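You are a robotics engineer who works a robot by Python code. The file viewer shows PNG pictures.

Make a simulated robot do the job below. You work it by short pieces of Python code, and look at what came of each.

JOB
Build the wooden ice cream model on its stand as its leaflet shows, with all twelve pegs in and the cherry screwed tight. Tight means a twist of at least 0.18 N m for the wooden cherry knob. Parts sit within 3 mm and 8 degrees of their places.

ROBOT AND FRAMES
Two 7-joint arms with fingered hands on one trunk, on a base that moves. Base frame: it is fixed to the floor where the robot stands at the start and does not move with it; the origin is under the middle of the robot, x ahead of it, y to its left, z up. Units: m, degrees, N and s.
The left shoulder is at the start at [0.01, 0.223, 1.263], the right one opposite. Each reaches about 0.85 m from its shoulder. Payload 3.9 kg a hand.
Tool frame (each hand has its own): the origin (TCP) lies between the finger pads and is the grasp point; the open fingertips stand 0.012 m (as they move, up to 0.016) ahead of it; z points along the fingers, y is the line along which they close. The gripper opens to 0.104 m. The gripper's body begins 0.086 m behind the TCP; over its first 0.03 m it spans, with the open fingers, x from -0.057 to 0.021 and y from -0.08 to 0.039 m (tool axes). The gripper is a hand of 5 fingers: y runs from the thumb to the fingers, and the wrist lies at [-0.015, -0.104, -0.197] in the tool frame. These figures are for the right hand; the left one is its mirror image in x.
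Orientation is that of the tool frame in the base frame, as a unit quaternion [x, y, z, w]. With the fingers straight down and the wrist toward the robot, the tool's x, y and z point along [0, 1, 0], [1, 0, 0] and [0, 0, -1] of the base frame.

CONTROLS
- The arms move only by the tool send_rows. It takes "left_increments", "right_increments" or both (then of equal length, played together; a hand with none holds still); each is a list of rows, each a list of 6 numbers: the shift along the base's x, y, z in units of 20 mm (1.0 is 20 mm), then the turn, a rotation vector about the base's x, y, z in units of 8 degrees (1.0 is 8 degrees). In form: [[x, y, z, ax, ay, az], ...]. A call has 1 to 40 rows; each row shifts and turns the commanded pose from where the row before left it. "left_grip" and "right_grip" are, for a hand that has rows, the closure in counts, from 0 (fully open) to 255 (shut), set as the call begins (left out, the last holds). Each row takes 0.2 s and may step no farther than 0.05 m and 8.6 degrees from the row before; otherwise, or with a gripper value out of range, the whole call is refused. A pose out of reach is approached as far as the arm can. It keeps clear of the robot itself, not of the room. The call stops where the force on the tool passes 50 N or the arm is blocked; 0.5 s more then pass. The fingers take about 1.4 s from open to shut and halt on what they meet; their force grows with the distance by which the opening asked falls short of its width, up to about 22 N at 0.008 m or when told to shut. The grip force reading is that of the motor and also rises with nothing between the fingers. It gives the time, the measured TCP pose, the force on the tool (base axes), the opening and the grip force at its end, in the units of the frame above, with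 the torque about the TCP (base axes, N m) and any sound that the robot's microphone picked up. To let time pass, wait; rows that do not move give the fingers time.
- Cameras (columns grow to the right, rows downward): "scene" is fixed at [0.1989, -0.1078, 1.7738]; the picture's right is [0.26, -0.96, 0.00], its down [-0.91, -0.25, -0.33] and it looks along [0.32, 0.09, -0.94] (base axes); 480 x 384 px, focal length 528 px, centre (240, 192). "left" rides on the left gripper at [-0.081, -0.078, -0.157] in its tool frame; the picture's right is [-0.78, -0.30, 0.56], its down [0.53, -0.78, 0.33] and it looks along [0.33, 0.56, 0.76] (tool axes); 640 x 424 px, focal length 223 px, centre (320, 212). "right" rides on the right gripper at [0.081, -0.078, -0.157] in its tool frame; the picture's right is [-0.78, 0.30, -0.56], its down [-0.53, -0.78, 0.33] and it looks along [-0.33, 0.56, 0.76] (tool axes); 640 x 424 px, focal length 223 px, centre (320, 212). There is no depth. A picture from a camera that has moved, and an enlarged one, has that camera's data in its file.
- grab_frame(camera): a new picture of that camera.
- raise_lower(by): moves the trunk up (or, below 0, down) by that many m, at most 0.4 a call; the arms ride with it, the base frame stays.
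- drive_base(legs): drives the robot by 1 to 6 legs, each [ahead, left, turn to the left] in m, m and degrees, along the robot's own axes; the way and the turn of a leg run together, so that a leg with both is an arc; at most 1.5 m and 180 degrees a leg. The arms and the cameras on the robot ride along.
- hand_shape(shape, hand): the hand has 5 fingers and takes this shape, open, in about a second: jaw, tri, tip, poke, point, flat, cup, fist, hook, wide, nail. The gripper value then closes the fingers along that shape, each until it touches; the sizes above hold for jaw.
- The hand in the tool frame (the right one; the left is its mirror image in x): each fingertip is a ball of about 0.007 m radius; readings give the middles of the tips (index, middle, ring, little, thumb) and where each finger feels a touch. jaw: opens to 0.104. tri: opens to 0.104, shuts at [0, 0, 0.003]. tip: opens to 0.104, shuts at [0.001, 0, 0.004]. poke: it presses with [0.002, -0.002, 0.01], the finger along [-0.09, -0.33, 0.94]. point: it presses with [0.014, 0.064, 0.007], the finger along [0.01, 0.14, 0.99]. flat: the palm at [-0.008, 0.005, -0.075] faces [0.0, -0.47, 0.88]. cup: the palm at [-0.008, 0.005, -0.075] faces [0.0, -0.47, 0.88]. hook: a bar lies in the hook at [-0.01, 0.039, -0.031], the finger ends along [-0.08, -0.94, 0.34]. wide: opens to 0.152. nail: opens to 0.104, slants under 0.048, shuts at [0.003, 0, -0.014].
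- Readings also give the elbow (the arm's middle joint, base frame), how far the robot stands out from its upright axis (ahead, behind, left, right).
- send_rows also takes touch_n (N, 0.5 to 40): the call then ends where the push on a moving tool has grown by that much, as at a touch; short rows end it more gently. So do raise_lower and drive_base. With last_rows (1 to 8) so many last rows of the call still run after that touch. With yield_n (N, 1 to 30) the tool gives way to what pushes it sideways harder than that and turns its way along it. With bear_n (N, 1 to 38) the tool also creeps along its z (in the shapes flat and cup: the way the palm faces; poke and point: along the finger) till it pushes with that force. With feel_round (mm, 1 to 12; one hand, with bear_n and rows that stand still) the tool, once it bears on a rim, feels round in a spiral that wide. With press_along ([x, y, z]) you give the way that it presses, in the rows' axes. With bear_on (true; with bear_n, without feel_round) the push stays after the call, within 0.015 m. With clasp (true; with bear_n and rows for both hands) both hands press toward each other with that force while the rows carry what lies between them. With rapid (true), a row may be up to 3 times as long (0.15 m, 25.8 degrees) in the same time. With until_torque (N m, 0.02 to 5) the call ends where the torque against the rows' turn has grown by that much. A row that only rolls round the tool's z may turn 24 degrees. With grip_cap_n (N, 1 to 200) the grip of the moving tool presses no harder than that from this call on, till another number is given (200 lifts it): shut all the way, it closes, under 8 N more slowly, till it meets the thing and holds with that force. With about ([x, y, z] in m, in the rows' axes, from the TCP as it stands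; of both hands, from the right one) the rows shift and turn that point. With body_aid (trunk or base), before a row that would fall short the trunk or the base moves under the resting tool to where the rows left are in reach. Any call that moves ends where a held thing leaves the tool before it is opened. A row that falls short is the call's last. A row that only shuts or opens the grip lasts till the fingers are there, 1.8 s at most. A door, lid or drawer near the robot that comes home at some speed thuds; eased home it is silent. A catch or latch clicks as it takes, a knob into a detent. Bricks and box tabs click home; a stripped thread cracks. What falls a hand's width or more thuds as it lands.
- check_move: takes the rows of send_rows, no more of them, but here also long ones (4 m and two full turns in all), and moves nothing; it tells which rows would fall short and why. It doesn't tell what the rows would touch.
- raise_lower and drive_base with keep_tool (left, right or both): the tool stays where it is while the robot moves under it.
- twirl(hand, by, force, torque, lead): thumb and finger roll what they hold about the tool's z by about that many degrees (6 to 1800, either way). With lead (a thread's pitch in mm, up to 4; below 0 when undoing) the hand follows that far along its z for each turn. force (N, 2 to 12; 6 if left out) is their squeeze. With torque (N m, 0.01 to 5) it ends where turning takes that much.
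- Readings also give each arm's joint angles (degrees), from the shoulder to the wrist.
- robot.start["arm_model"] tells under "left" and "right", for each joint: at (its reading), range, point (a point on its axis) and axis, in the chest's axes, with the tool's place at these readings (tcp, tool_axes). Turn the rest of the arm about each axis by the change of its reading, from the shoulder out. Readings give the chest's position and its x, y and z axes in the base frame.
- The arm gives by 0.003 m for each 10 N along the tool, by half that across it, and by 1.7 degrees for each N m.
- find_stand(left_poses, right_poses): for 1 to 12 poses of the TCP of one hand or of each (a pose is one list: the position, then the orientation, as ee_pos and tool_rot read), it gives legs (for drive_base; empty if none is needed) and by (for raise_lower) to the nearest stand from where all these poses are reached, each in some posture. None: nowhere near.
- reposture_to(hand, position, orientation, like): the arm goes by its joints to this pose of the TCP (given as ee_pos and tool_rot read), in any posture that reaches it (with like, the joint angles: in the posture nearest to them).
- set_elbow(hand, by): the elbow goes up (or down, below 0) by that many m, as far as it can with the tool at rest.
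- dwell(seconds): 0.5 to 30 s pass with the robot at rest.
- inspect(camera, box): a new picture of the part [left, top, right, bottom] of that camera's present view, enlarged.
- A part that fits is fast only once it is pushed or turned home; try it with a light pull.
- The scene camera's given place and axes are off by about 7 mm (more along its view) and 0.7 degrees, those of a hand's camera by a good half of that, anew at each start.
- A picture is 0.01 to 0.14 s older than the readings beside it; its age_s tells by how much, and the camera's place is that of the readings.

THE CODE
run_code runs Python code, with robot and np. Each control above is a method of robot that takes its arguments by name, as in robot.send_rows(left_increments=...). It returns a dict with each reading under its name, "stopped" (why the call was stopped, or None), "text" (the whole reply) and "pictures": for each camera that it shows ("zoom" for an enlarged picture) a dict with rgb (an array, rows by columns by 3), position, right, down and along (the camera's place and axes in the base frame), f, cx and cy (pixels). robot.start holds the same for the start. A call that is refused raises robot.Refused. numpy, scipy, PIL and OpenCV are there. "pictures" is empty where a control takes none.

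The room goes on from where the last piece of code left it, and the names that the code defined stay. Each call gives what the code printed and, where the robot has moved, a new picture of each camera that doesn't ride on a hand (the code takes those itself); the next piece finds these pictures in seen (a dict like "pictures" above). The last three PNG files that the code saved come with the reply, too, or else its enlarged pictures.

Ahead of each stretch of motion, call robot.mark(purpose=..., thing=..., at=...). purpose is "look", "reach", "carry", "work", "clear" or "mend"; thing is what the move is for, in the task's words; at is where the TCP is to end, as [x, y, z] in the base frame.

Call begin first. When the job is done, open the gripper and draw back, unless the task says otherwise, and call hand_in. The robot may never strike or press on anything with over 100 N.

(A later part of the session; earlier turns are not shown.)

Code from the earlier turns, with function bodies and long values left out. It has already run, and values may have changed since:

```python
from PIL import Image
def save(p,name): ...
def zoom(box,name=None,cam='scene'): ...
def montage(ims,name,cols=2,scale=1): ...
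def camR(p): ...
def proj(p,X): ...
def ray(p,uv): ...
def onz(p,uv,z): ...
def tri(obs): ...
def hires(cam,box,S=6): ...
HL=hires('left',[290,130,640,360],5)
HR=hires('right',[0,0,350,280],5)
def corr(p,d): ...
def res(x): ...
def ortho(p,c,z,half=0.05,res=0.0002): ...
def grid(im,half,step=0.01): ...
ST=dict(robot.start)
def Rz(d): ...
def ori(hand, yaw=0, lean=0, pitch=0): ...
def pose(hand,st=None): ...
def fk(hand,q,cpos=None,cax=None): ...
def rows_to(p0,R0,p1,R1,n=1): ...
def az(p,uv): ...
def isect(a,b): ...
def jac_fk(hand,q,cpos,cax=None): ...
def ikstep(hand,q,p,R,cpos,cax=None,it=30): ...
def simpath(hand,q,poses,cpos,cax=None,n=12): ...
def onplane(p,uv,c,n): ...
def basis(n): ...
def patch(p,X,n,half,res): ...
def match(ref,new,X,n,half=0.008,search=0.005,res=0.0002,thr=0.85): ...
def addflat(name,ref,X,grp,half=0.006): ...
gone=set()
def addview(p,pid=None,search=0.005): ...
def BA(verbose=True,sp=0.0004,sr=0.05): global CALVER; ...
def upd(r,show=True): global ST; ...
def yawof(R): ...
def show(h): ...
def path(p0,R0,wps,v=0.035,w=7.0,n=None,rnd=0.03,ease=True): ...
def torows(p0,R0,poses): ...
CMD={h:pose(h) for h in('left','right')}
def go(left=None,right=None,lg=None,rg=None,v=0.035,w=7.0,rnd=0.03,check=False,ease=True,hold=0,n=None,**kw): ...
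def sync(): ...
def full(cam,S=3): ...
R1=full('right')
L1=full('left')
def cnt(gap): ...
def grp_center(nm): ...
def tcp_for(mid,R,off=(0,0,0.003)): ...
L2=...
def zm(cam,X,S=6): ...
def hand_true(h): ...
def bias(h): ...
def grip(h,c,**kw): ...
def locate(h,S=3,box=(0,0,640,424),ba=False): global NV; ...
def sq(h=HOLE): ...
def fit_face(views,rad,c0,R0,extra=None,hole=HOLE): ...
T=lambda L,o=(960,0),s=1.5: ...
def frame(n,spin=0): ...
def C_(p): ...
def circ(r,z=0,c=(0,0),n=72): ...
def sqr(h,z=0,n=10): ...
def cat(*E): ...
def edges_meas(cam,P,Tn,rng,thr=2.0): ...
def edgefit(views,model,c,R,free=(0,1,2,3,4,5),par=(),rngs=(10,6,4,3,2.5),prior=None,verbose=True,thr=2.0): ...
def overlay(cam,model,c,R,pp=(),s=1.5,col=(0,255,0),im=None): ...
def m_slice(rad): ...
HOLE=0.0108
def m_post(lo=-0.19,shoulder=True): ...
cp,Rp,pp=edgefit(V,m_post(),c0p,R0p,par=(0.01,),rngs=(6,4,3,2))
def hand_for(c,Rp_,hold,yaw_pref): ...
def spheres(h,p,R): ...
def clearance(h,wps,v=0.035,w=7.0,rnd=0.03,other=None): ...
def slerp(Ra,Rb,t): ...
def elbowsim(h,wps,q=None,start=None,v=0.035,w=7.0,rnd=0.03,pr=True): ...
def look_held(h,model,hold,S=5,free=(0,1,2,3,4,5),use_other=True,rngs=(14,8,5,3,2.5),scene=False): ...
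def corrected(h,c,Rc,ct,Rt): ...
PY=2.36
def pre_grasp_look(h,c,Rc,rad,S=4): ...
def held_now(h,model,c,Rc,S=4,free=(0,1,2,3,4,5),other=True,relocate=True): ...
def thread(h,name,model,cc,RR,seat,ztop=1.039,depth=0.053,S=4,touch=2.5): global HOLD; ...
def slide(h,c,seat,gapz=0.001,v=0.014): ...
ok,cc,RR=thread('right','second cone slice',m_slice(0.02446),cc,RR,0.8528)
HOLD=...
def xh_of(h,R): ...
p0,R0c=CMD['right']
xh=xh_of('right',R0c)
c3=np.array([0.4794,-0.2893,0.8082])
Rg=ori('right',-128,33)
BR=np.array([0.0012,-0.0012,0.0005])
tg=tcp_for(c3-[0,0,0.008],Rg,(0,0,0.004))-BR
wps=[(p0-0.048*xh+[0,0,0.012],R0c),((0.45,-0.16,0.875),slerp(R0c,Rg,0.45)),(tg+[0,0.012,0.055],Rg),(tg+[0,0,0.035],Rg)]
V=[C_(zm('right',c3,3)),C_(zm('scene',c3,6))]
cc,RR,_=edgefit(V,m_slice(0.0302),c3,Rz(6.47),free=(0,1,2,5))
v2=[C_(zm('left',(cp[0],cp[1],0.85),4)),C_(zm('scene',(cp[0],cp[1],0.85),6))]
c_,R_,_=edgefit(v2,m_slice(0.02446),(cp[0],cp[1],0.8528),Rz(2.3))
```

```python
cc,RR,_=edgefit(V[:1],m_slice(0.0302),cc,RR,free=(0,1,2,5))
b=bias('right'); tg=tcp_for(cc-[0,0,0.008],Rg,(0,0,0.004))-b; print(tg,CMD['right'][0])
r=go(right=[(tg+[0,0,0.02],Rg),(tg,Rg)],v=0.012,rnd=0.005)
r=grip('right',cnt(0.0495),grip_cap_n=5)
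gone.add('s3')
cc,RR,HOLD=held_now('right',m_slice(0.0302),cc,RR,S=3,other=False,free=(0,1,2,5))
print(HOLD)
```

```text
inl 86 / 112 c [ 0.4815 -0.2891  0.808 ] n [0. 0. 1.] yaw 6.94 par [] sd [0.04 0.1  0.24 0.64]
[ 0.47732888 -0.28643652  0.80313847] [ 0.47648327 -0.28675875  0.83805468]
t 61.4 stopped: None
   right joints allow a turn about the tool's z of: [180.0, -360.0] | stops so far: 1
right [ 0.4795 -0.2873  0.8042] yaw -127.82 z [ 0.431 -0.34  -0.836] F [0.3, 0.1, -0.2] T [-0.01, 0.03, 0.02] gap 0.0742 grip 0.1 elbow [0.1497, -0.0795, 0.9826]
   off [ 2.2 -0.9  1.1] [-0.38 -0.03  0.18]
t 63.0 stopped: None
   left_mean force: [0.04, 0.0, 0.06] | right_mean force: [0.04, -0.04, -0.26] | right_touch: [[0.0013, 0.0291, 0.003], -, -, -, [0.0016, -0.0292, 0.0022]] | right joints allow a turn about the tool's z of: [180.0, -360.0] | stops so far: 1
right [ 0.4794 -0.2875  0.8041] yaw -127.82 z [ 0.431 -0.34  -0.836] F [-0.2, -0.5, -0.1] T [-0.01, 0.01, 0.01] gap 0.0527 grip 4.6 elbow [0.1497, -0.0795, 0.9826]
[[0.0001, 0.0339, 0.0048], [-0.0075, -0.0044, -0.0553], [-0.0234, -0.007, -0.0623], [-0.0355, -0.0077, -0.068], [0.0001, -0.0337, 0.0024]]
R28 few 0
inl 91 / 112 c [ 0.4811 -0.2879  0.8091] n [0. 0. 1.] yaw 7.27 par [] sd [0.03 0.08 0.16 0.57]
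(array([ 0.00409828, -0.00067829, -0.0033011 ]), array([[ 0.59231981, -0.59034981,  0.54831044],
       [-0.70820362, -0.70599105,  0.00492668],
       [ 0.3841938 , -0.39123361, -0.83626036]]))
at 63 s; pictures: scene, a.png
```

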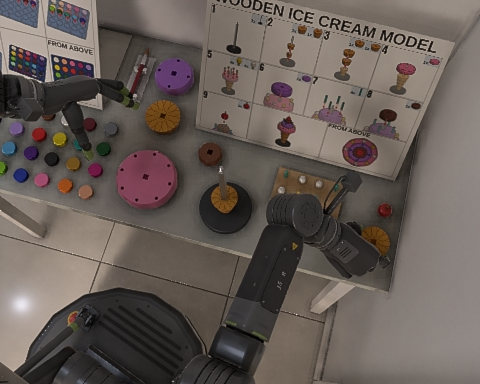

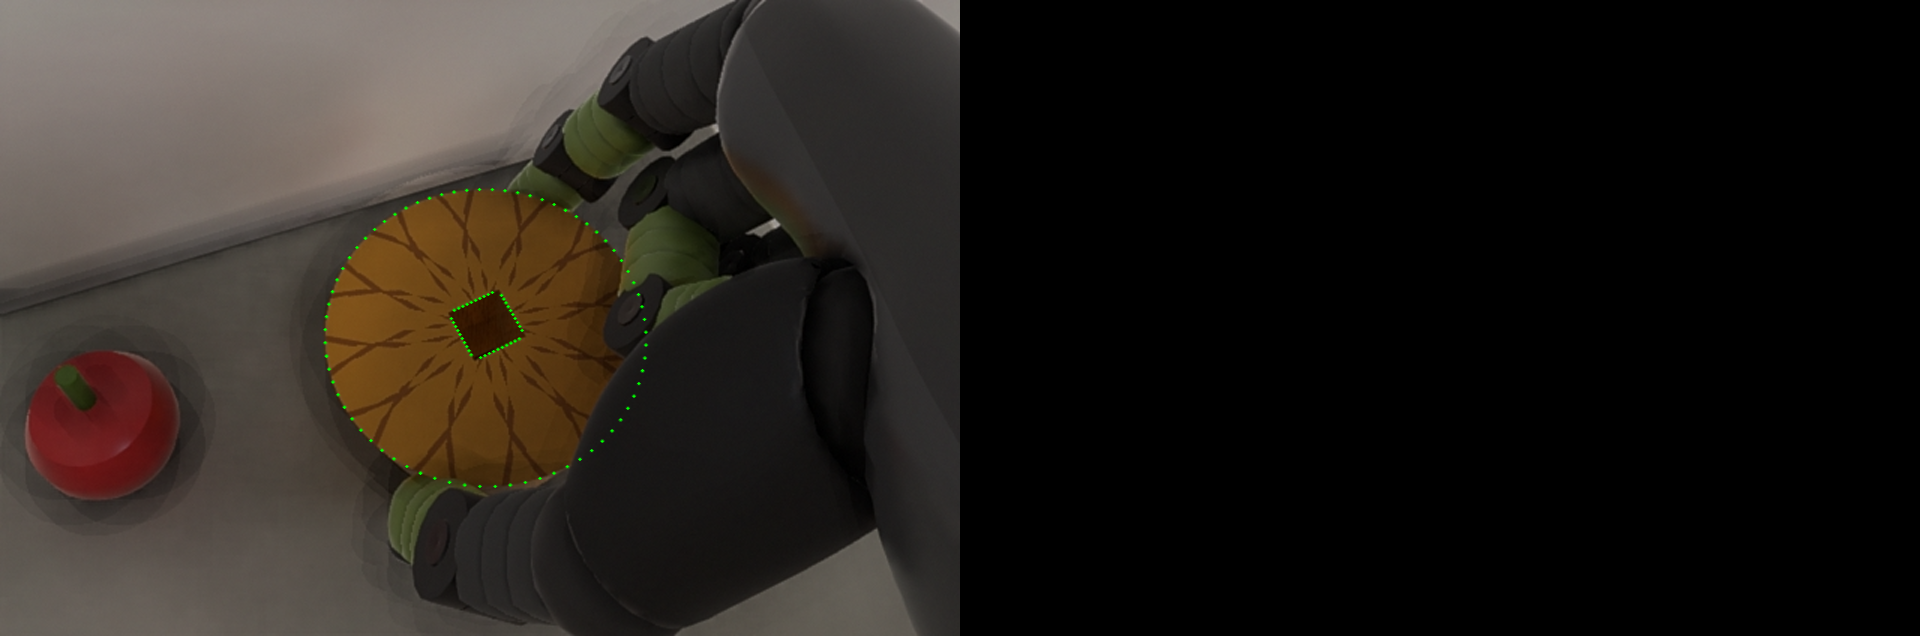

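```python
CH1=C_(zm('right',(0.552,-0.298,0.797),6))
ph,Rh=hand_for([cp[0],cp[1],1.042],Rz(PY),HOLD,-50); ph=ph-BR
p0,R0c=CMD['right']
wps=[(p0+[-0.003,0.01,0.04],R0c),((0.46,-0.17,0.95),slerp(R0c,Rh,0.55)),(ph+[-0.005,-0.05,0.012],Rh),(ph+[0,0,0.005],Rh),(ph,Rh)]
m=clearance('right',wps,rnd=0.015); elbowsim('right',wps,rnd=0.015)
robot.mark(purpose='carry',thing='third cone slice',at=ph.tolist())
if m>0.01:
    r=go(right=wps,rnd=0.015,v=0.03,hold=1)
    cc,RR,HOLD=look_held('right',m_slice(0.0302),HOLD,S=3.5)
```

```text
right {'model': (0.044, 12, 31), 'wall': (0.023, 11, 0), 'table': (0.027, 9, 0), 'leaf': (0.117, 12, 0), 'other': (0.162, 0, 31)}
elbow y [-0.082 -0.082 -0.085 -0.091 -0.097 -0.105 -0.114 -0.124 -0.133 -0.141
 -0.148 -0.154 -0.159 -0.163 -0.154 -0.14  -0.137] 
end q [ 26.  22. -29. 128.  14. -93.  76.] elbow [ 0.122 -0.137  0.995] max err 0.0001
t 67.1 stopped: None
   right_touch: [[0.002, 0.0299, 0.004], -, -, -, [0.0012, -0.0285, 0.0028]] | right joints allow a turn about the tool's z of: [30.0, -70.0] | stops so far: 1
right [ 4.7890e-01 -7.0000e-04  1.0366e+00] yaw -42.82 z [ 0.373  0.398 -0.839] F [-0.5, 1.0, -0.9] T [0.04, -0.01, 0.0] gap 0.0526 grip 5.3 elbow [0.1255, -0.1577, 1.0071]
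   off [ 1.5 -0.5  0.1] [-0.13  0.21 -0.09]
R29 n 78 med px 0.05 [-0.07 -0.29 -0.14] [-0.02 -0.03 -0.02]
L30 n 74 med px 0.04 [-0.95 -0.16  0.98] [-0.04  0.05 -0.02]
bias [ 1.64 -0.39  0.35] [-0.11  0.22 -0.06]
inl 183 / 224 c [0.4803 0.002  1.0421] n [0.0092 0.0065 0.9999] yaw 91.71 par [] sd [0.02 0.03 0.02 0.04 0.07 0.44]
slip mm [ 1.09 -0.17  0.35] deg [-0.29 -0.41  0.52]
at 67 s; pictures: scene, a.png
```

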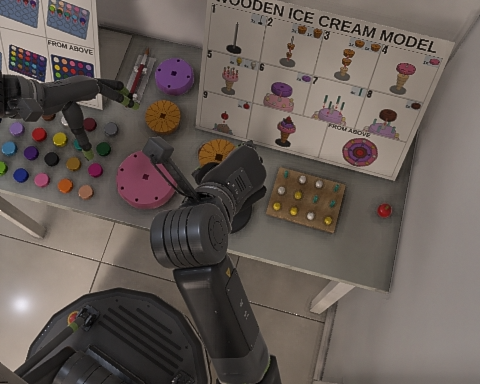

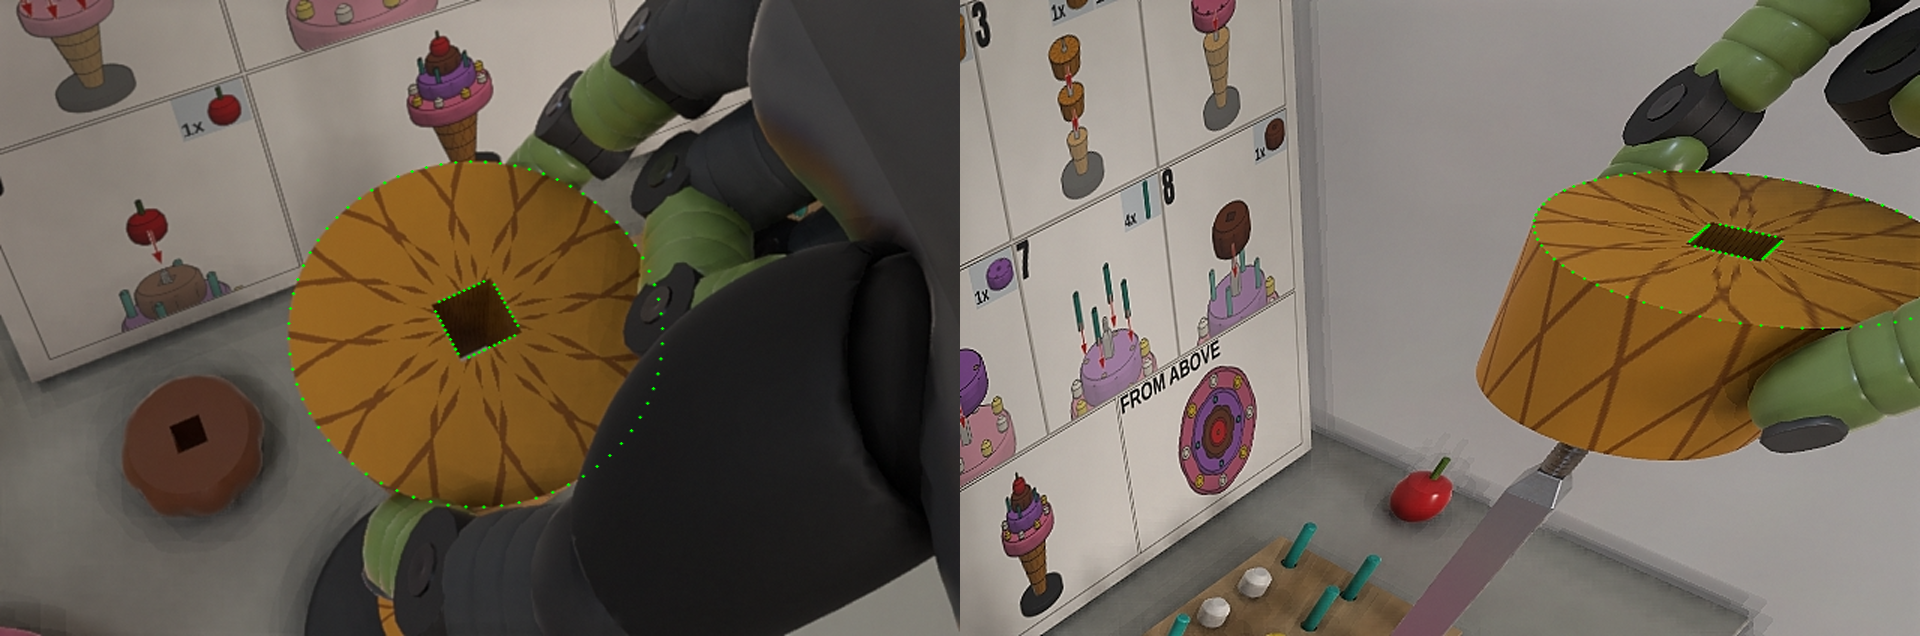

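```python
ok,cc,RR=thread('right','third cone slice',m_slice(0.0302),cc,RR,0.8801,S=3.5)
print(ok)
if ok:
    slide('right',cc,0.8801)
    cc,RR,HOLD=look_held('right',m_slice(0.0302),HOLD,S=3.5)
```

```text
t 69.9 stopped: None
   right_touch: [[0.0009, 0.0293, 0.0041], -, -, -, [0.001, -0.0281, 0.0038]] | right joints allow a turn about the tool's z of: [40.0, -70.0] | stops so far: 1
right [ 0.4767 -0.0017  0.9802] yaw -42.08 z [ 0.374  0.406 -0.834] F [0.0, -0.5, 0.4] T [-0.03, 0.02, 0.03] gap 0.0526 grip 5.0 elbow [0.0846, -0.1567, 0.9918]
   off [ 0.3  0.2 -0.1] [-0.27  0.25 -0.  ]
R31 n 81 med px 0.05 [ 0.72  1.04 -0.69] [-0.12  0.05 -0.09]
L32 n 74 med px 0.04 [-0.98 -0.13  0.97] [-0.04  0.06 -0.02]
bias [-1.59  0.05 -0.29] [-0.31  0.4   0.04]
inl 168 / 224 c [4.788e-01 3.000e-04 9.859e-01] n [-0.0062  0.0084  0.9999] yaw 92.62 par [] sd [0.03 0.03 0.03 0.06 0.09 0.63]
slip mm [1.62 2.42 0.42] deg [-0.4   0.14 -0.46]
True
t 72.2 stopped: None
   right_touch: [[-0.0002, 0.0293, 0.0036], -, -, -, [0.0011, -0.028, 0.0027]] | right joints allow a turn about the tool's z of: [80.0, -340.0] | stops so far: 1
right [ 0.4766 -0.0018  0.8768] yaw -42.09 z [ 0.379  0.406 -0.832] F [1.0, -0.3, -0.7] T [-0.01, 0.02, 0.05] gap 0.0526 grip 4.5 elbow [0.0409, -0.1418, 0.9777]
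   off [0.2 0.1 1.3] [-0.27 -0.03 -0.01]
R33 n 63 med px 0.04 [ 0.1   0.01 -0.26] [-0.06 -0.02 -0.01]
L34 n 74 med px 0.05 [-0.97 -0.17  0.95] [-0.04  0.05 -0.02]
bias [-0.12  0.25  1.4 ] [-0.24  0.02  0.01]
inl 163 / 224 c [4.787e-01 7.000e-04 8.811e-01] n [8.000e-04 1.480e-02 9.999e-01] yaw 92.64 par [] sd [0.03 0.03 0.06 0.12 0.14 0.62]
slip mm [-1.66 -1.33  0.93] deg [ 0.27 -0.84  0.12]
at 72 s; pictures: scene, a.png
```

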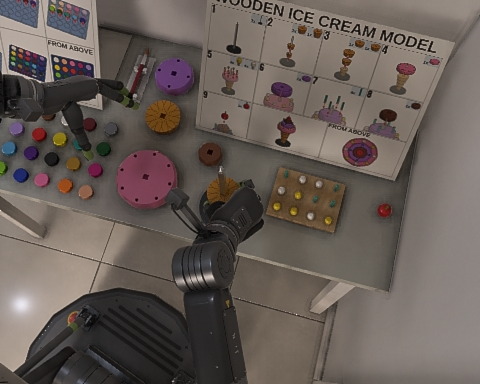

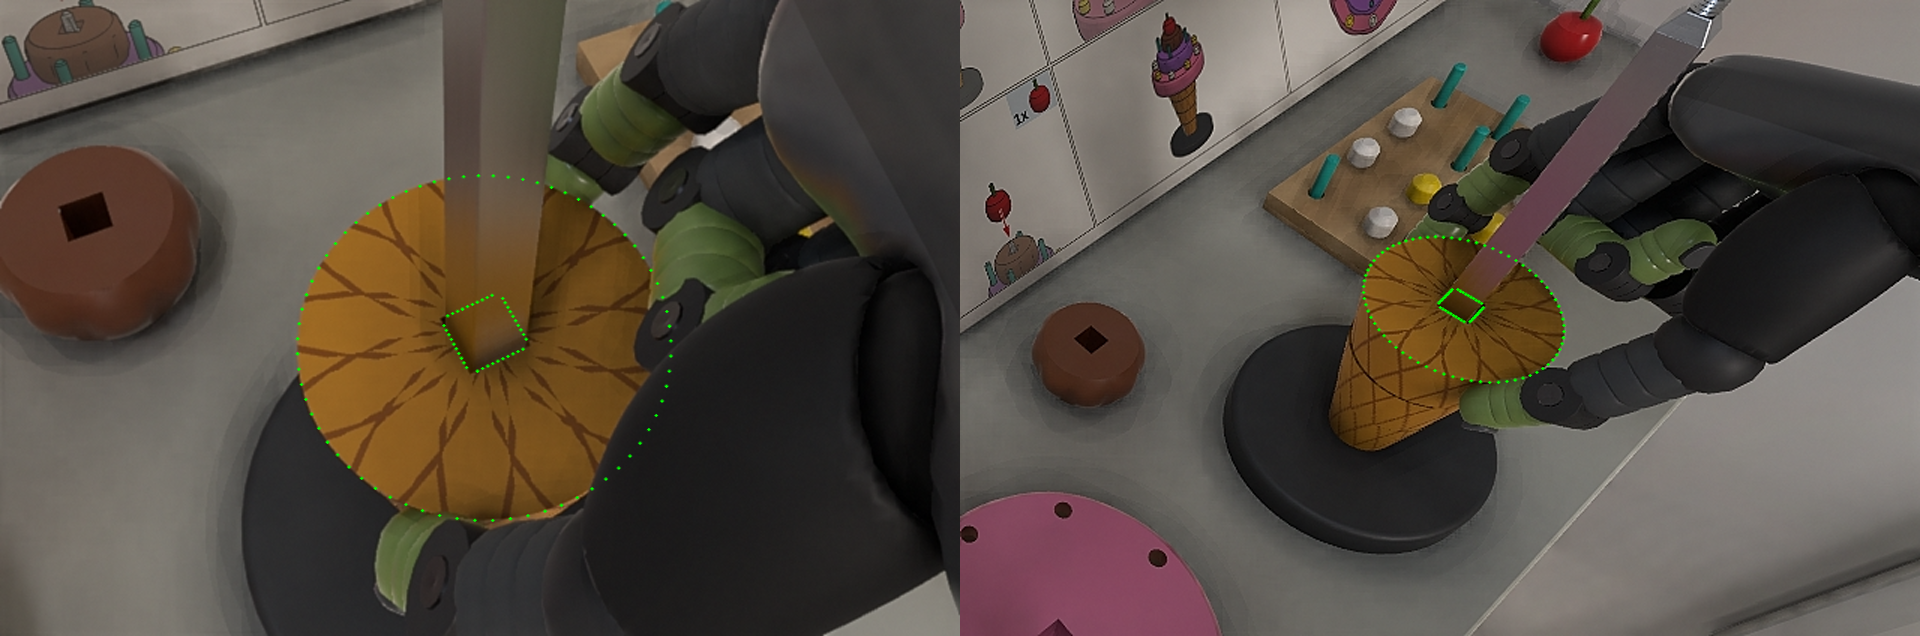

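```python
SB=hires('scene',[110,40,230,220],6); SB['pid']='S'
PINKH=0.0495
def m_disc(rad,hr,n,holer=0.0033):
    def m(cam,c,R,pp):
        r_,h_,q_=(pp if len(pp) else (rad,hr,holer))
        return cat(circ(r_,n=60),sqr(HOLE),*[circ(q_,c=(h_*np.cos(2*np.pi*k/n),h_*np.sin(2*np.pi*k/n)),n=14) for k in range(n)])
    return m
V=[C_(SB),C_(L1),C_(R1)]
cpu,Rpu,ppu=edgefit(V,m_disc(0.036,0.032,4),(0.729,0.186,0.8085),Rz(0),free=(0,1,2,5),par=(0.0365,0.032,0.0033),rngs=(6,4,3,2))
cpk,Rpk,ppk=edgefit(V+[C_(HL),C_(L2)],m_disc(0.0555,0.0495,8),(0.4935,0.1655,0.8124),Rz(-2),free=(0,1,2,5),par=(0.0555,0.0495,0.0033),rngs=(6,4,3,2))
cbr,Rbr,pbr=edgefit([C_(SB),C_(HL),C_(HR),C_(L1)],m_slice(0.0205),(0.5785,0.06,0.8063),Rz(0),free=(0,1,2,5),par=(0.0205,0.0108),rngs=(6,4,3,2))
im=overlay(V[0],m_disc(0,0,4),cpu,Rpu,ppu,s=1.5); im=overlay(V[0],m_disc(0,0,8),cpk,Rpk,ppk,s=1.5,im=im); im=overlay(V[0],m_slice(0),cbr,Rbr,pbr,s=1.5,im=im)
Image.fromarray(im).save('a.png')
montage([grid(ortho(V[0],(0.67,0.2),0.795,0.11,0.0003),0.11),grid(ortho(V[1],(0.67,0.2),0.795,0.11,0.0003),0.11),grid(ortho(V[2],(0.67,0.2),0.795,0.11,0.0003),0.11)],'b.png',2)
```

```text
inl 430 / 468 c [0.7297 0.1834 0.8103] n [0. 0. 1.] yaw -0.25 par [0.03696 0.03196 0.0032 ] sd [0.06 0.04 0.08 0.07]
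inl 946 / 1060 c [0.493  0.1664 0.8124] n [0. 0. 1.] yaw -2.16 par [0.05586 0.04991 0.00328] sd [0.01 0.01 0.03 0.02]
inl 367 / 448 c [0.5783 0.0604 0.8063] n [0. 0. 1.] yaw -0.04 par [0.02096 0.01082] sd [0.03 0.02 0.04 0.35]
at 72 s; pictures: a.png, b.png
```

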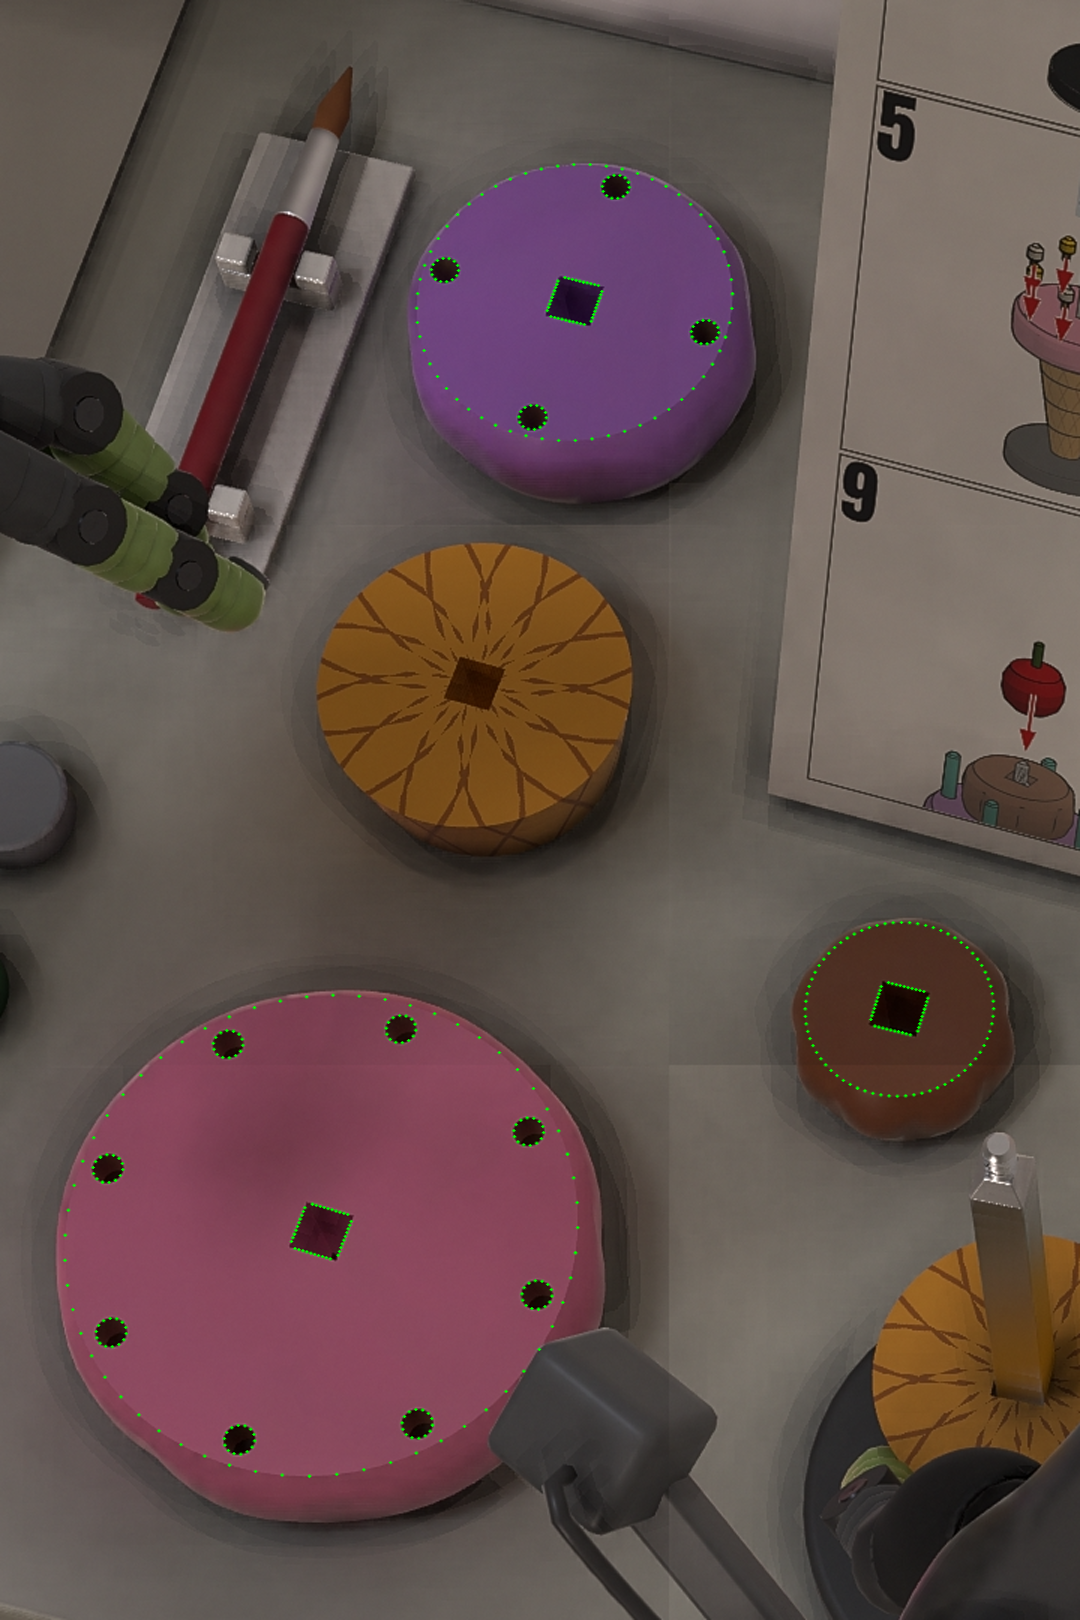

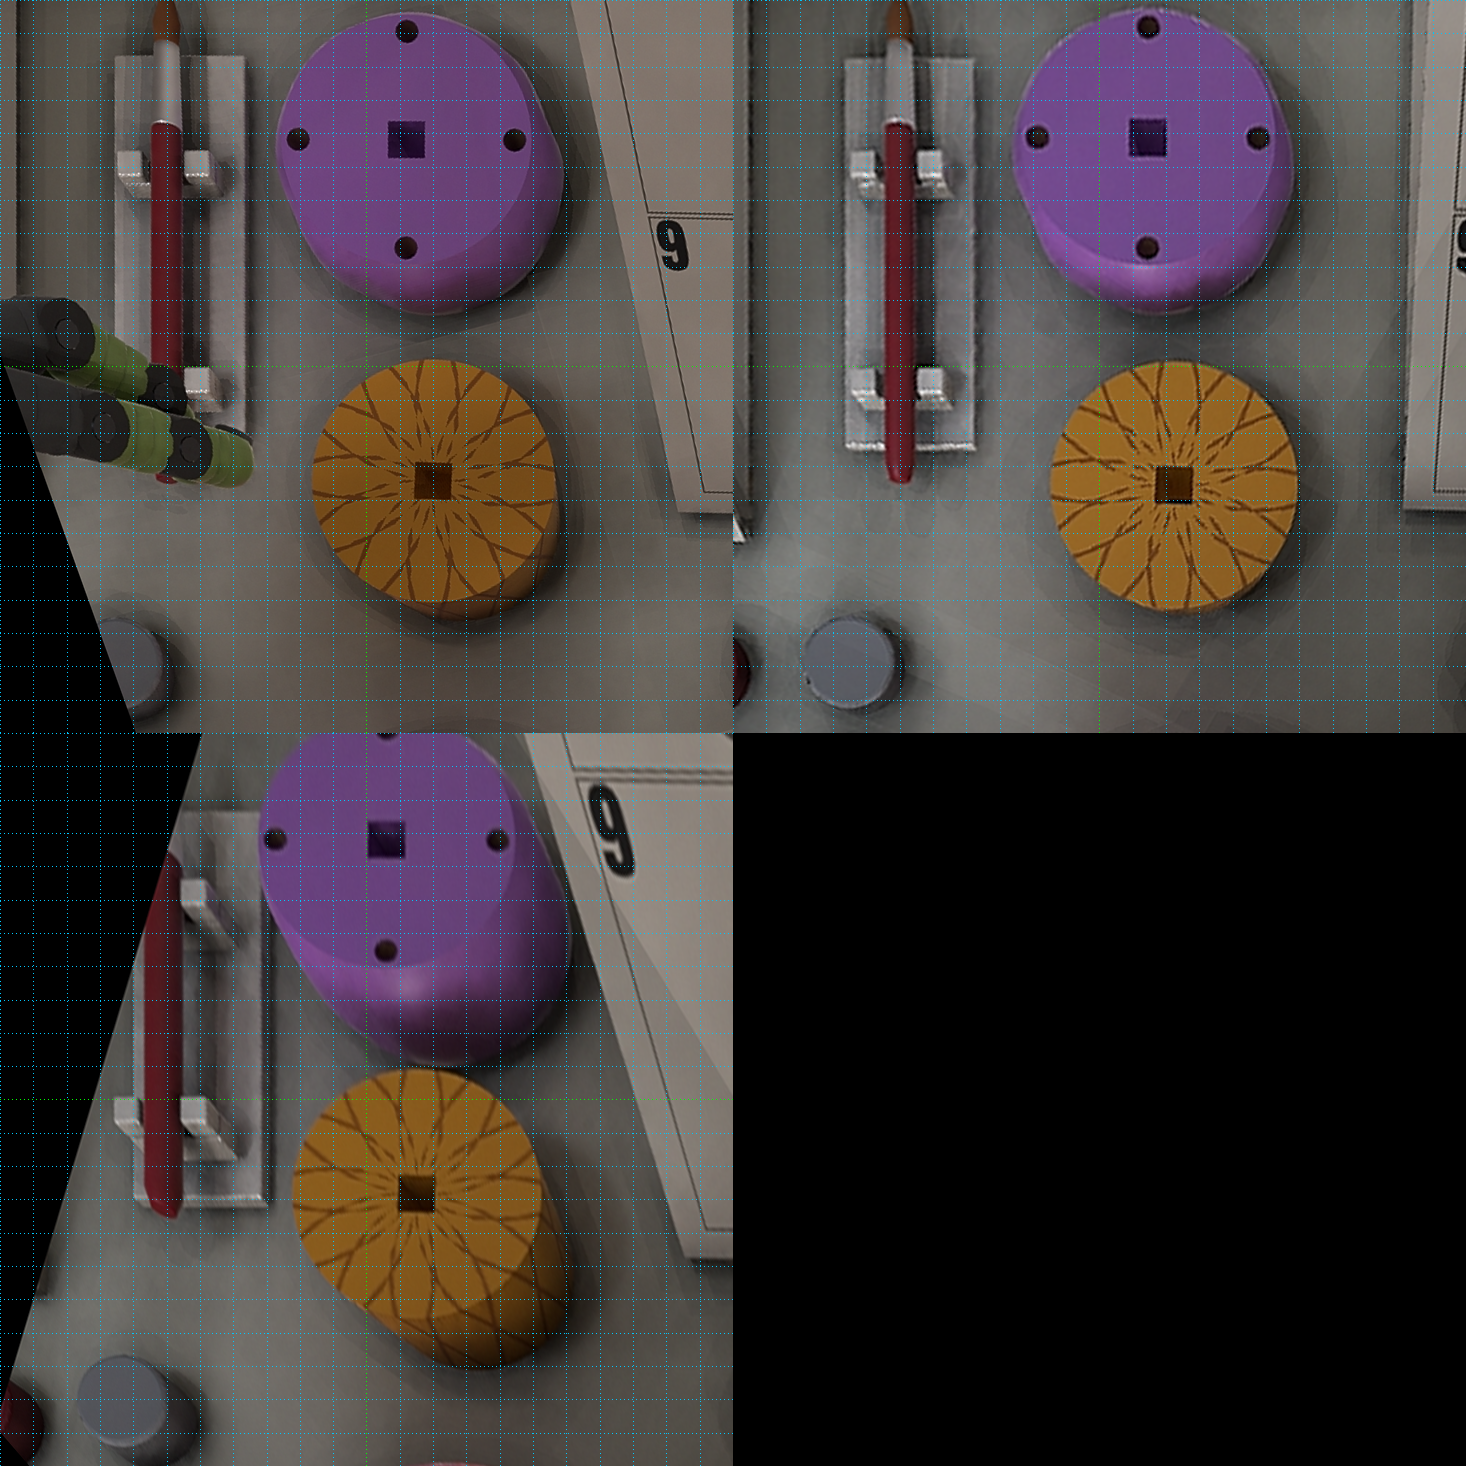

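```python
p0,R0c=CMD['right']; xh=xh_of('right',R0c)
MODEL=[(0.78,0.797,0.053),(0.78,1.006,0.007),(0.8,0.880,0.031)]
RW=((0.46,-0.16,0.98),ori('right',-3,13))
wr=[(p0-0.052*xh+[0,0,0.012],R0c),((0.44,-0.12,0.94),slerp(R0c,RW[1],0.4)),RW]
c4=np.array([0.6297,0.176,0.8083]); Rg=ori('left',33,33); BL=np.array([-0.0005,0.0,0.0])
print(bias('left'))
tg=tcp_for(c4-[0,0,0.008],Rg,(0,0,0.004))-BL
wl=[(tg+[-0.01,0.003,0.07],Rg),(tg+[0,0,0.033],Rg)]
clearance('right',wr,rnd=0.015); elbowsim('right',wr,rnd=0.015)
clearance('left',wl+[(tg,Rg)],rnd=0.015,other=RW); 
q=elbowsim('left',wl+[(tg,Rg)],rnd=0.015)
for yw in (37.6,-52.4):
    Rt=ori('left',yw,33); elbowsim('left',[((0.55,0.1,1.0),slerp(Rg,Rt,.6)),((0.479,0,1.04),Rt),((0.479,0,0.905),Rt)],q=q,start=(tg,Rg))
    r=go(left=wl+[(tg,Rg),((0.55,0.1,1.0),slerp(Rg,Rt,.6)),((0.479,0,1.04),Rt),((0.479,0,0.905),Rt)],right=[wr[0],RW,RW,RW,RW,RW,((0.46,-0.2,0.98),RW[1])],check=True,v=0.045,w=8)
```

```text
[ 0.00045939  0.00072662 -0.00085884]
right {'model': (0.004, 12, 0), 'wall': (0.064, 2, 18), 'table': (0.096, 9, 0), 'leaf': (0.157, 11, 0), 'other': (0.167, 0, 0)}
elbow y [-0.145 -0.16  -0.184 -0.215 -0.241 -0.259 -0.267 -0.272 -0.276 -0.277
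 -0.277] 
end q [ 39.  56. -39. 104.  64. -62.  23.] elbow [ 0.06  -0.277  1.122] max err 0.0
left {'model': (0.127, 0, 18), 'wall': (0.459, 0, 18), 'table': (0.024, 9, 21), 'leaf': (0.062, 12, 21), 'other': (0.26, 0, 15)}
elbow y [0.636 0.627 0.614 0.598 0.581 0.561 0.54  0.518 0.496 0.489 0.485 0.483] 
end q [ 27.  20. -51.  84. -12. -66. 117.] elbow [0.326 0.483 0.988] max err 0.0
elbow y [0.483 0.479 0.472 0.46  0.446 0.428 0.408 0.381 0.352 0.322 0.294 0.294
 0.305 0.315 0.321 0.323] 
end q [ 29.  -9. -61.  87. -26. -99. 121.] elbow [0.287 0.323 0.988] max err 0.0
22 every row is in reach
left fingertips at the last pose, as now bent (base frame): [[0.529, 0.029, 0.906], [0.521, 0.041, 0.896], [0.512, 0.054, 0.89], [0.495, 0.071, 0.898], [0.432, -0.038, 0.903]]
right fingertips at the last pose, as now bent (base frame): [[0.495, -0.201, 0.977], [0.457, -0.221, 1.034], [0.454, -0.239, 1.037], [0.453, -0.251, 1.04], [0.427, -0.198, 0.978]]
elbow y [0.487 0.498 0.51  0.519 0.526 0.53  0.532 0.531 0.525 0.513 0.498 0.48
 0.46  0.445 0.443 0.444 0.444 0.443 0.442] 
end q [ 49.  18. -66.  83.  65. -47.  27.] elbow [0.41  0.442 1.061] max err 0.0
24 every row is in reach
left fingertips at the last pose, as now bent (base frame): [[0.509, -0.051, 0.906], [0.52, -0.043, 0.896], [0.534, -0.034, 0.89], [0.55, -0.018, 0.898], [0.442, 0.045, 0.903]]
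right fingertips at the last pose, as now bent (base frame): [[0.496, -0.201, 0.977], [0.458, -0.221, 1.034], [0.455, -0.239, 1.037], [0.453, -0.252, 1.039], [0.428, -0.198, 0.978]]
at 72 s; pictures: scene
```

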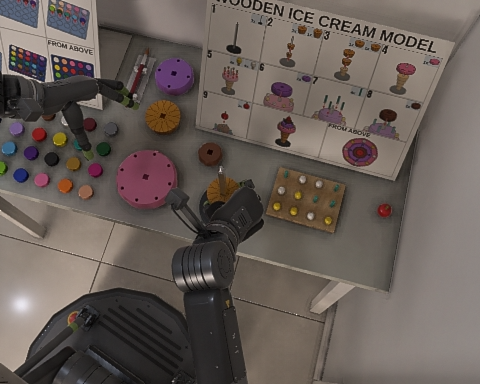

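```python
def swivel(h,q,p,R,dz):
    q=np.array(q,float); cpos=np.array(ST['chest position']); cax=ST['chest axes']
    q,e,pts=ikstep(h,q,p,R,cpos,cax); z1=pts[3,2]+dz
    for _ in range(200):
        t,Rt,pts,J=jac_fk(h,q,cpos,cax); n=np.linalg.svd(J)[2][-1]
        d=jac_fk(h,q+n*0.1,cpos,cax)[2][3,2]-pts[3,2]
        if abs(z1-pts[3,2])<0.001 or abs(d)<2e-5: break
        q,e,pts=ikstep(h,q+n*np.sign(d*(z1-pts[3,2])),p,R,cpos,cax)
    return q,pts[3]
for dz in (-0.02,-0.03,-0.04):
    q,e=swivel('right',ST['right_joint angles'],*CMD['right'],dz); print(dz,q.round(0),e.round(3))
    for RW in [((0.46,-0.16,0.98),ori('right',-3,13)),((0.49,-0.15,0.90),ori('right',-12,25))]:
        elbowsim('right',[wr[0],((0.45,-0.11,0.91),slerp(R0c,RW[1],0.4)),RW],q=q,rnd=0.015)
print(ST['right_joint angles'],ST['right_elbow'])
```

```text
-0.02 [  6.  20. -28. 113.   3. -62.  72.] [ 0.032 -0.099  0.956]
elbow y [-0.104 -0.12  -0.148 -0.183 -0.211 -0.231 -0.246 -0.256 -0.261 -0.263] 
end q [ 34.  51. -30. 104.  61. -67.  20.] elbow [ 0.063 -0.263  1.096] max err 0.0
elbow y [-0.103 -0.118 -0.143 -0.179 -0.208 -0.224 -0.233 -0.236 -0.236] 
end q [ 28.  45. -32.  92.  61. -52.  23.] elbow [ 0.065 -0.236  1.059] max err 0.0
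-0.03 [  4.  14. -23. 113.   2. -63.  65.] [ 0.028 -0.067  0.946]
elbow y [-0.072 -0.087 -0.116 -0.153 -0.185 -0.208 -0.225 -0.238 -0.245 -0.247] 
end q [ 30.  47. -23. 104.  58. -72.  17.] elbow [ 0.067 -0.247  1.074] max err 0.0
elbow y [-0.072 -0.086 -0.111 -0.149 -0.181 -0.199 -0.211 -0.216 -0.217] 
end q [ 24.  40. -24.  92.  58. -57.  19.] elbow [ 0.067 -0.217  1.038] max err 0.0
-0.04 [  0.   4. -14. 113.   1. -63.  52.] [ 0.028 -0.009  0.937]
elbow y [-0.014 -0.028 -0.057 -0.097 -0.132 -0.158 -0.18  -0.198 -0.209 -0.212] 
end q [ 26.  38. -12. 104.  53. -80.  11.] elbow [ 0.08  -0.212  1.037] max err 0.0
elbow y [-0.014 -0.026 -0.051 -0.092 -0.126 -0.149 -0.166 -0.176 -0.178] 
end q [ 21.  31. -12.  92.  52. -66.  13.] elbow [ 0.076 -0.178  1.005] max err 0.0
[11.5, 26.9, -36.6, 112.7, 3.0, -62.2, 82.3] [0.0409, -0.1418, 0.9777]
at 72 s; pictures: none, as the robot has not moved
```

```python
robot.mark(purpose='clear',thing='third cone slice',at=[0.49,-0.15,0.90])
grip('right',cnt(0.082))
r=upd(robot.set_elbow(hand='right',by=-0.04)); sync(); show('right'); print(ST['right_joint angles'])
r=upd(robot.hand_shape(shape='tip',hand='left'))
p0,R0c=CMD['right']; xh=xh_of('right',R0c)
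RW=((0.49,-0.15,0.90),ori('right',-15,25))
wr=[(p0-0.055*xh+[0,0,0.012],R0c),((0.45,-0.12,0.90),slerp(R0c,RW[1],0.4)),RW]
q=elbowsim('right',wr,rnd=0.015); clearance('right',wr,rnd=0.015)
ey=jac_fk('right',q,np.array(ST['chest position']),ST['chest axes'])[2][3,1]
if ey>-0.22:
    robot.mark(purpose='reach',thing='fourth cone slice',at=tg.tolist())
    r=go(right=wr,left=wl,lg=cnt(0.082),v=0.03,rnd=0.015,hold=1)
    d=pre_grasp_look('left',c4,Rz(0),0.036)
    montage([zm('left',c4,3)['rgb'],zm('scene',c4,4)['rgb']],'a.png',2,1.4)
```

```text
t 73.8 stopped: None
   left_mean force: [-0.03, -0.02, 0.02] | right_mean force: [0.36, -0.21, 0.08] | right joints allow a turn about the tool's z of: [80.0, -340.0] | stops so far: 1
right [ 0.4761 -0.0018  0.8768] yaw -42.08 z [ 0.377  0.405 -0.833] F [-0.4, -0.5, 1.1] T [0.0, 0.01, -0.02] gap 0.0858 grip 0.1 elbow [0.0409, -0.1418, 0.9777]
[[0.0002, 0.0477, 0.0044], [-0.0079, -0.0033, -0.0478], [-0.0256, -0.0056, -0.0585], [-0.0367, -0.0068, -0.0639], [-0.0007, -0.0497, 0.0033]]
t 74.8 stopped: None
   stops so far: 1
right [ 0.4771 -0.0013  0.8776] yaw -42.11 z [ 0.378  0.404 -0.833] F [0.2, -0.1, 0.6] T [-0.02, 0.01, 0.0] gap 0.0858 grip 0.1 elbow [0.0281, -0.0391, 0.9386]
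[2.0, 9.6, -18.8, 112.7, 1.6, -63.1, 58.6]
t 75.7 stopped: None
   stops so far: 1
elbow y [-0.045 -0.058 -0.081 -0.117 -0.149 -0.172 -0.188 -0.196 -0.198] 
end q [ 21.  36. -18.  93.  53. -61.  20.] elbow [ 0.066 -0.198  1.021] max err 0.0
right {'model': (0.005, 12, 0), 'wall': (0.06, 2, 14), 'table': (0.098, 9, 0), 'leaf': (0.14, 11, 14), 'other': (0.165, 0, 0)}
t 79.1 stopped: None
   left joints allow a turn about the tool's z of: [360.0, -150.0] | right joints allow a turn about the tool's z of: [160.0, -110.0] | stops so far: 1
left [0.6294 0.1795 0.8376] yaw 32.73 z [ 0.293 -0.453 -0.842] F [-0.7, 1.4, -0.3] T [-0.01, 0.05, -0.02] gap 0.0832 grip 0.0 elbow [0.3281, 0.4907, 0.9918]
   off [0.4 1.7 0.9] [ 0.34  0.11 -0.27]
right [ 0.4898 -0.1528  0.8969] yaw -15.07 z [ 0.105  0.415 -0.904] F [-0.8, -0.3, -0.1] T [0.02, -0.01, 0.0] gap 0.0858 grip 0.1 elbow [0.0647, -0.2017, 1.0208]
   off [-0.2 -2.8 -3.1] [ 0.42  0.29 -0.07]
L35 n 15 med px 0.09 [-0.42 -0.11 -0.18] [-0.02 -0.    0.01]
tips mid from top centre: across 1.4 along 1.7 z 26.1 bias [0.2 2.1 1.2]
at 79 s; pictures: scene, a.png
```

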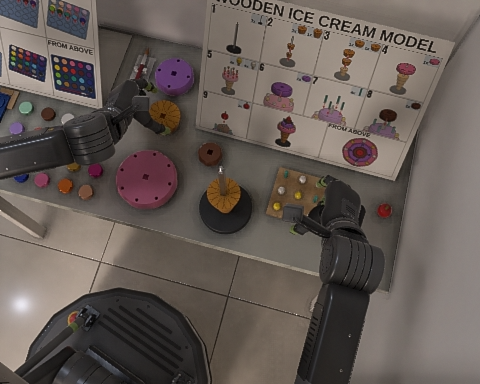

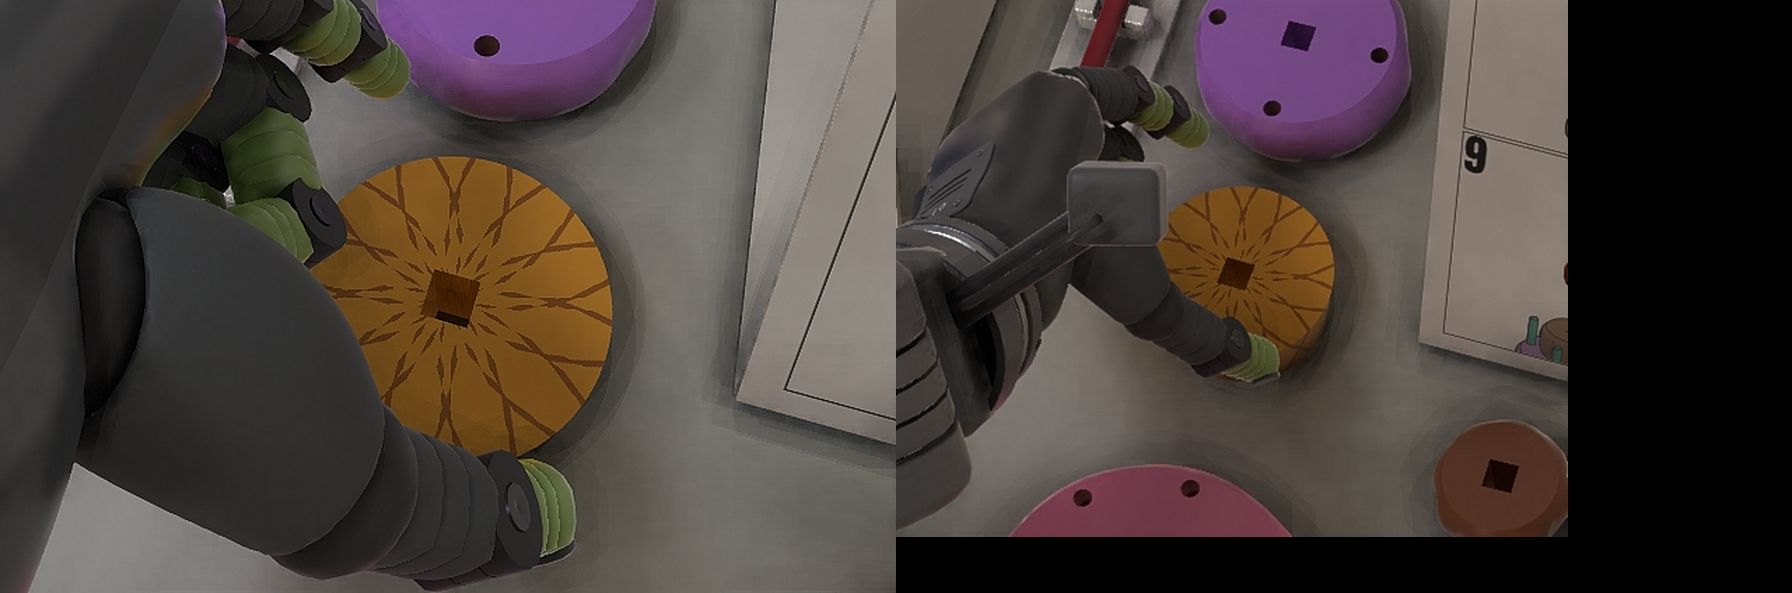

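```python
b=bias('left'); tg=tcp_for(c4-[0,0,0.008],Rg,(0,0,0.004))-b*0.8
r=go(left=[(tg+[0,0,0.02],Rg),(tg,Rg)],v=0.012,rnd=0.005)
d=pre_grasp_look('left',c4,Rz(0),0.036)
gone.add('s4')
if abs(d@xh_of('left',Rg))<0.0025 and -0.0105<d[2]<-0.0055:
    r=grip('left',cnt(0.0605),grip_cap_n=5)
    cc,RR,HOLD=held_now('left',m_slice(0.0359),c4,Rz(-2.2),S=3,other=False,free=(0,1,2,3,4,5))
    print(HOLD)
```

```text
t 80.6 stopped: None
   left joints allow a turn about the tool's z of: [360.0, -150.0] | stops so far: 1
left [0.6273 0.1759 0.8039] yaw 32.59 z [ 0.29  -0.454 -0.843] F [0.0, 1.4, 0.3] T [0.03, 0.0, 0.0] gap 0.0832 grip 0.1 elbow [0.3244, 0.4809, 0.9885]
   off [-1.  -0.3  1.2] [ 0.33  0.25 -0.41]
L36 n 12 med px 0.19 [-0.04 -0.92  0.42] [-0.11 -0.11 -0.04]
tips mid from top centre: across -0.8 along -1.3 z -7.7 bias [-0.5  0.3  1.2]
t 82.0 stopped: None
   left_mean force: [0.21, 0.04, -0.05] | left_touch: [[-0.0011, 0.0336, 0.0035], -, -, -, [-0.0002, -0.0351, 0.0001]] | right_mean force: [-0.32, -0.06, -0.04] | left joints allow a turn about the tool's z of: [360.0, -150.0] | stops so far: 1
left [0.6276 0.1764 0.804 ] yaw 32.6 z [ 0.291 -0.455 -0.842] F [-0.2, 0.0, -0.6] T [-0.01, 0.01, 0.02] gap 0.0664 grip 5.1 elbow [0.3233, 0.4794, 0.9881]
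[[-0.0003, 0.0396, 0.0044], [0.009, -0.0033, -0.0552], [0.0261, -0.0071, -0.0618], [0.0355, -0.0067, -0.0682], [-0.0003, -0.0406, 0.0032]]
L37 n 11 med px 0.15 [-0.14 -0.91  0.44] [-0.09 -0.11 -0.05]
inl 81 / 112 c [0.6273 0.1754 0.8088] n [0.0013 0.0018 1.    ] yaw -2.0 par [] sd [0.1  0.03 0.24 0.25 0.25 0.85]
(array([-0.00327774, -0.00158927, -0.00350529]), array([[-0.47938862,  0.69323816, -0.53815183],
       [ 0.82198941,  0.56950107,  0.00138902],
       [ 0.30744097, -0.44168923, -0.84284677]]))
at 82 s; pictures: scene, a.png
```

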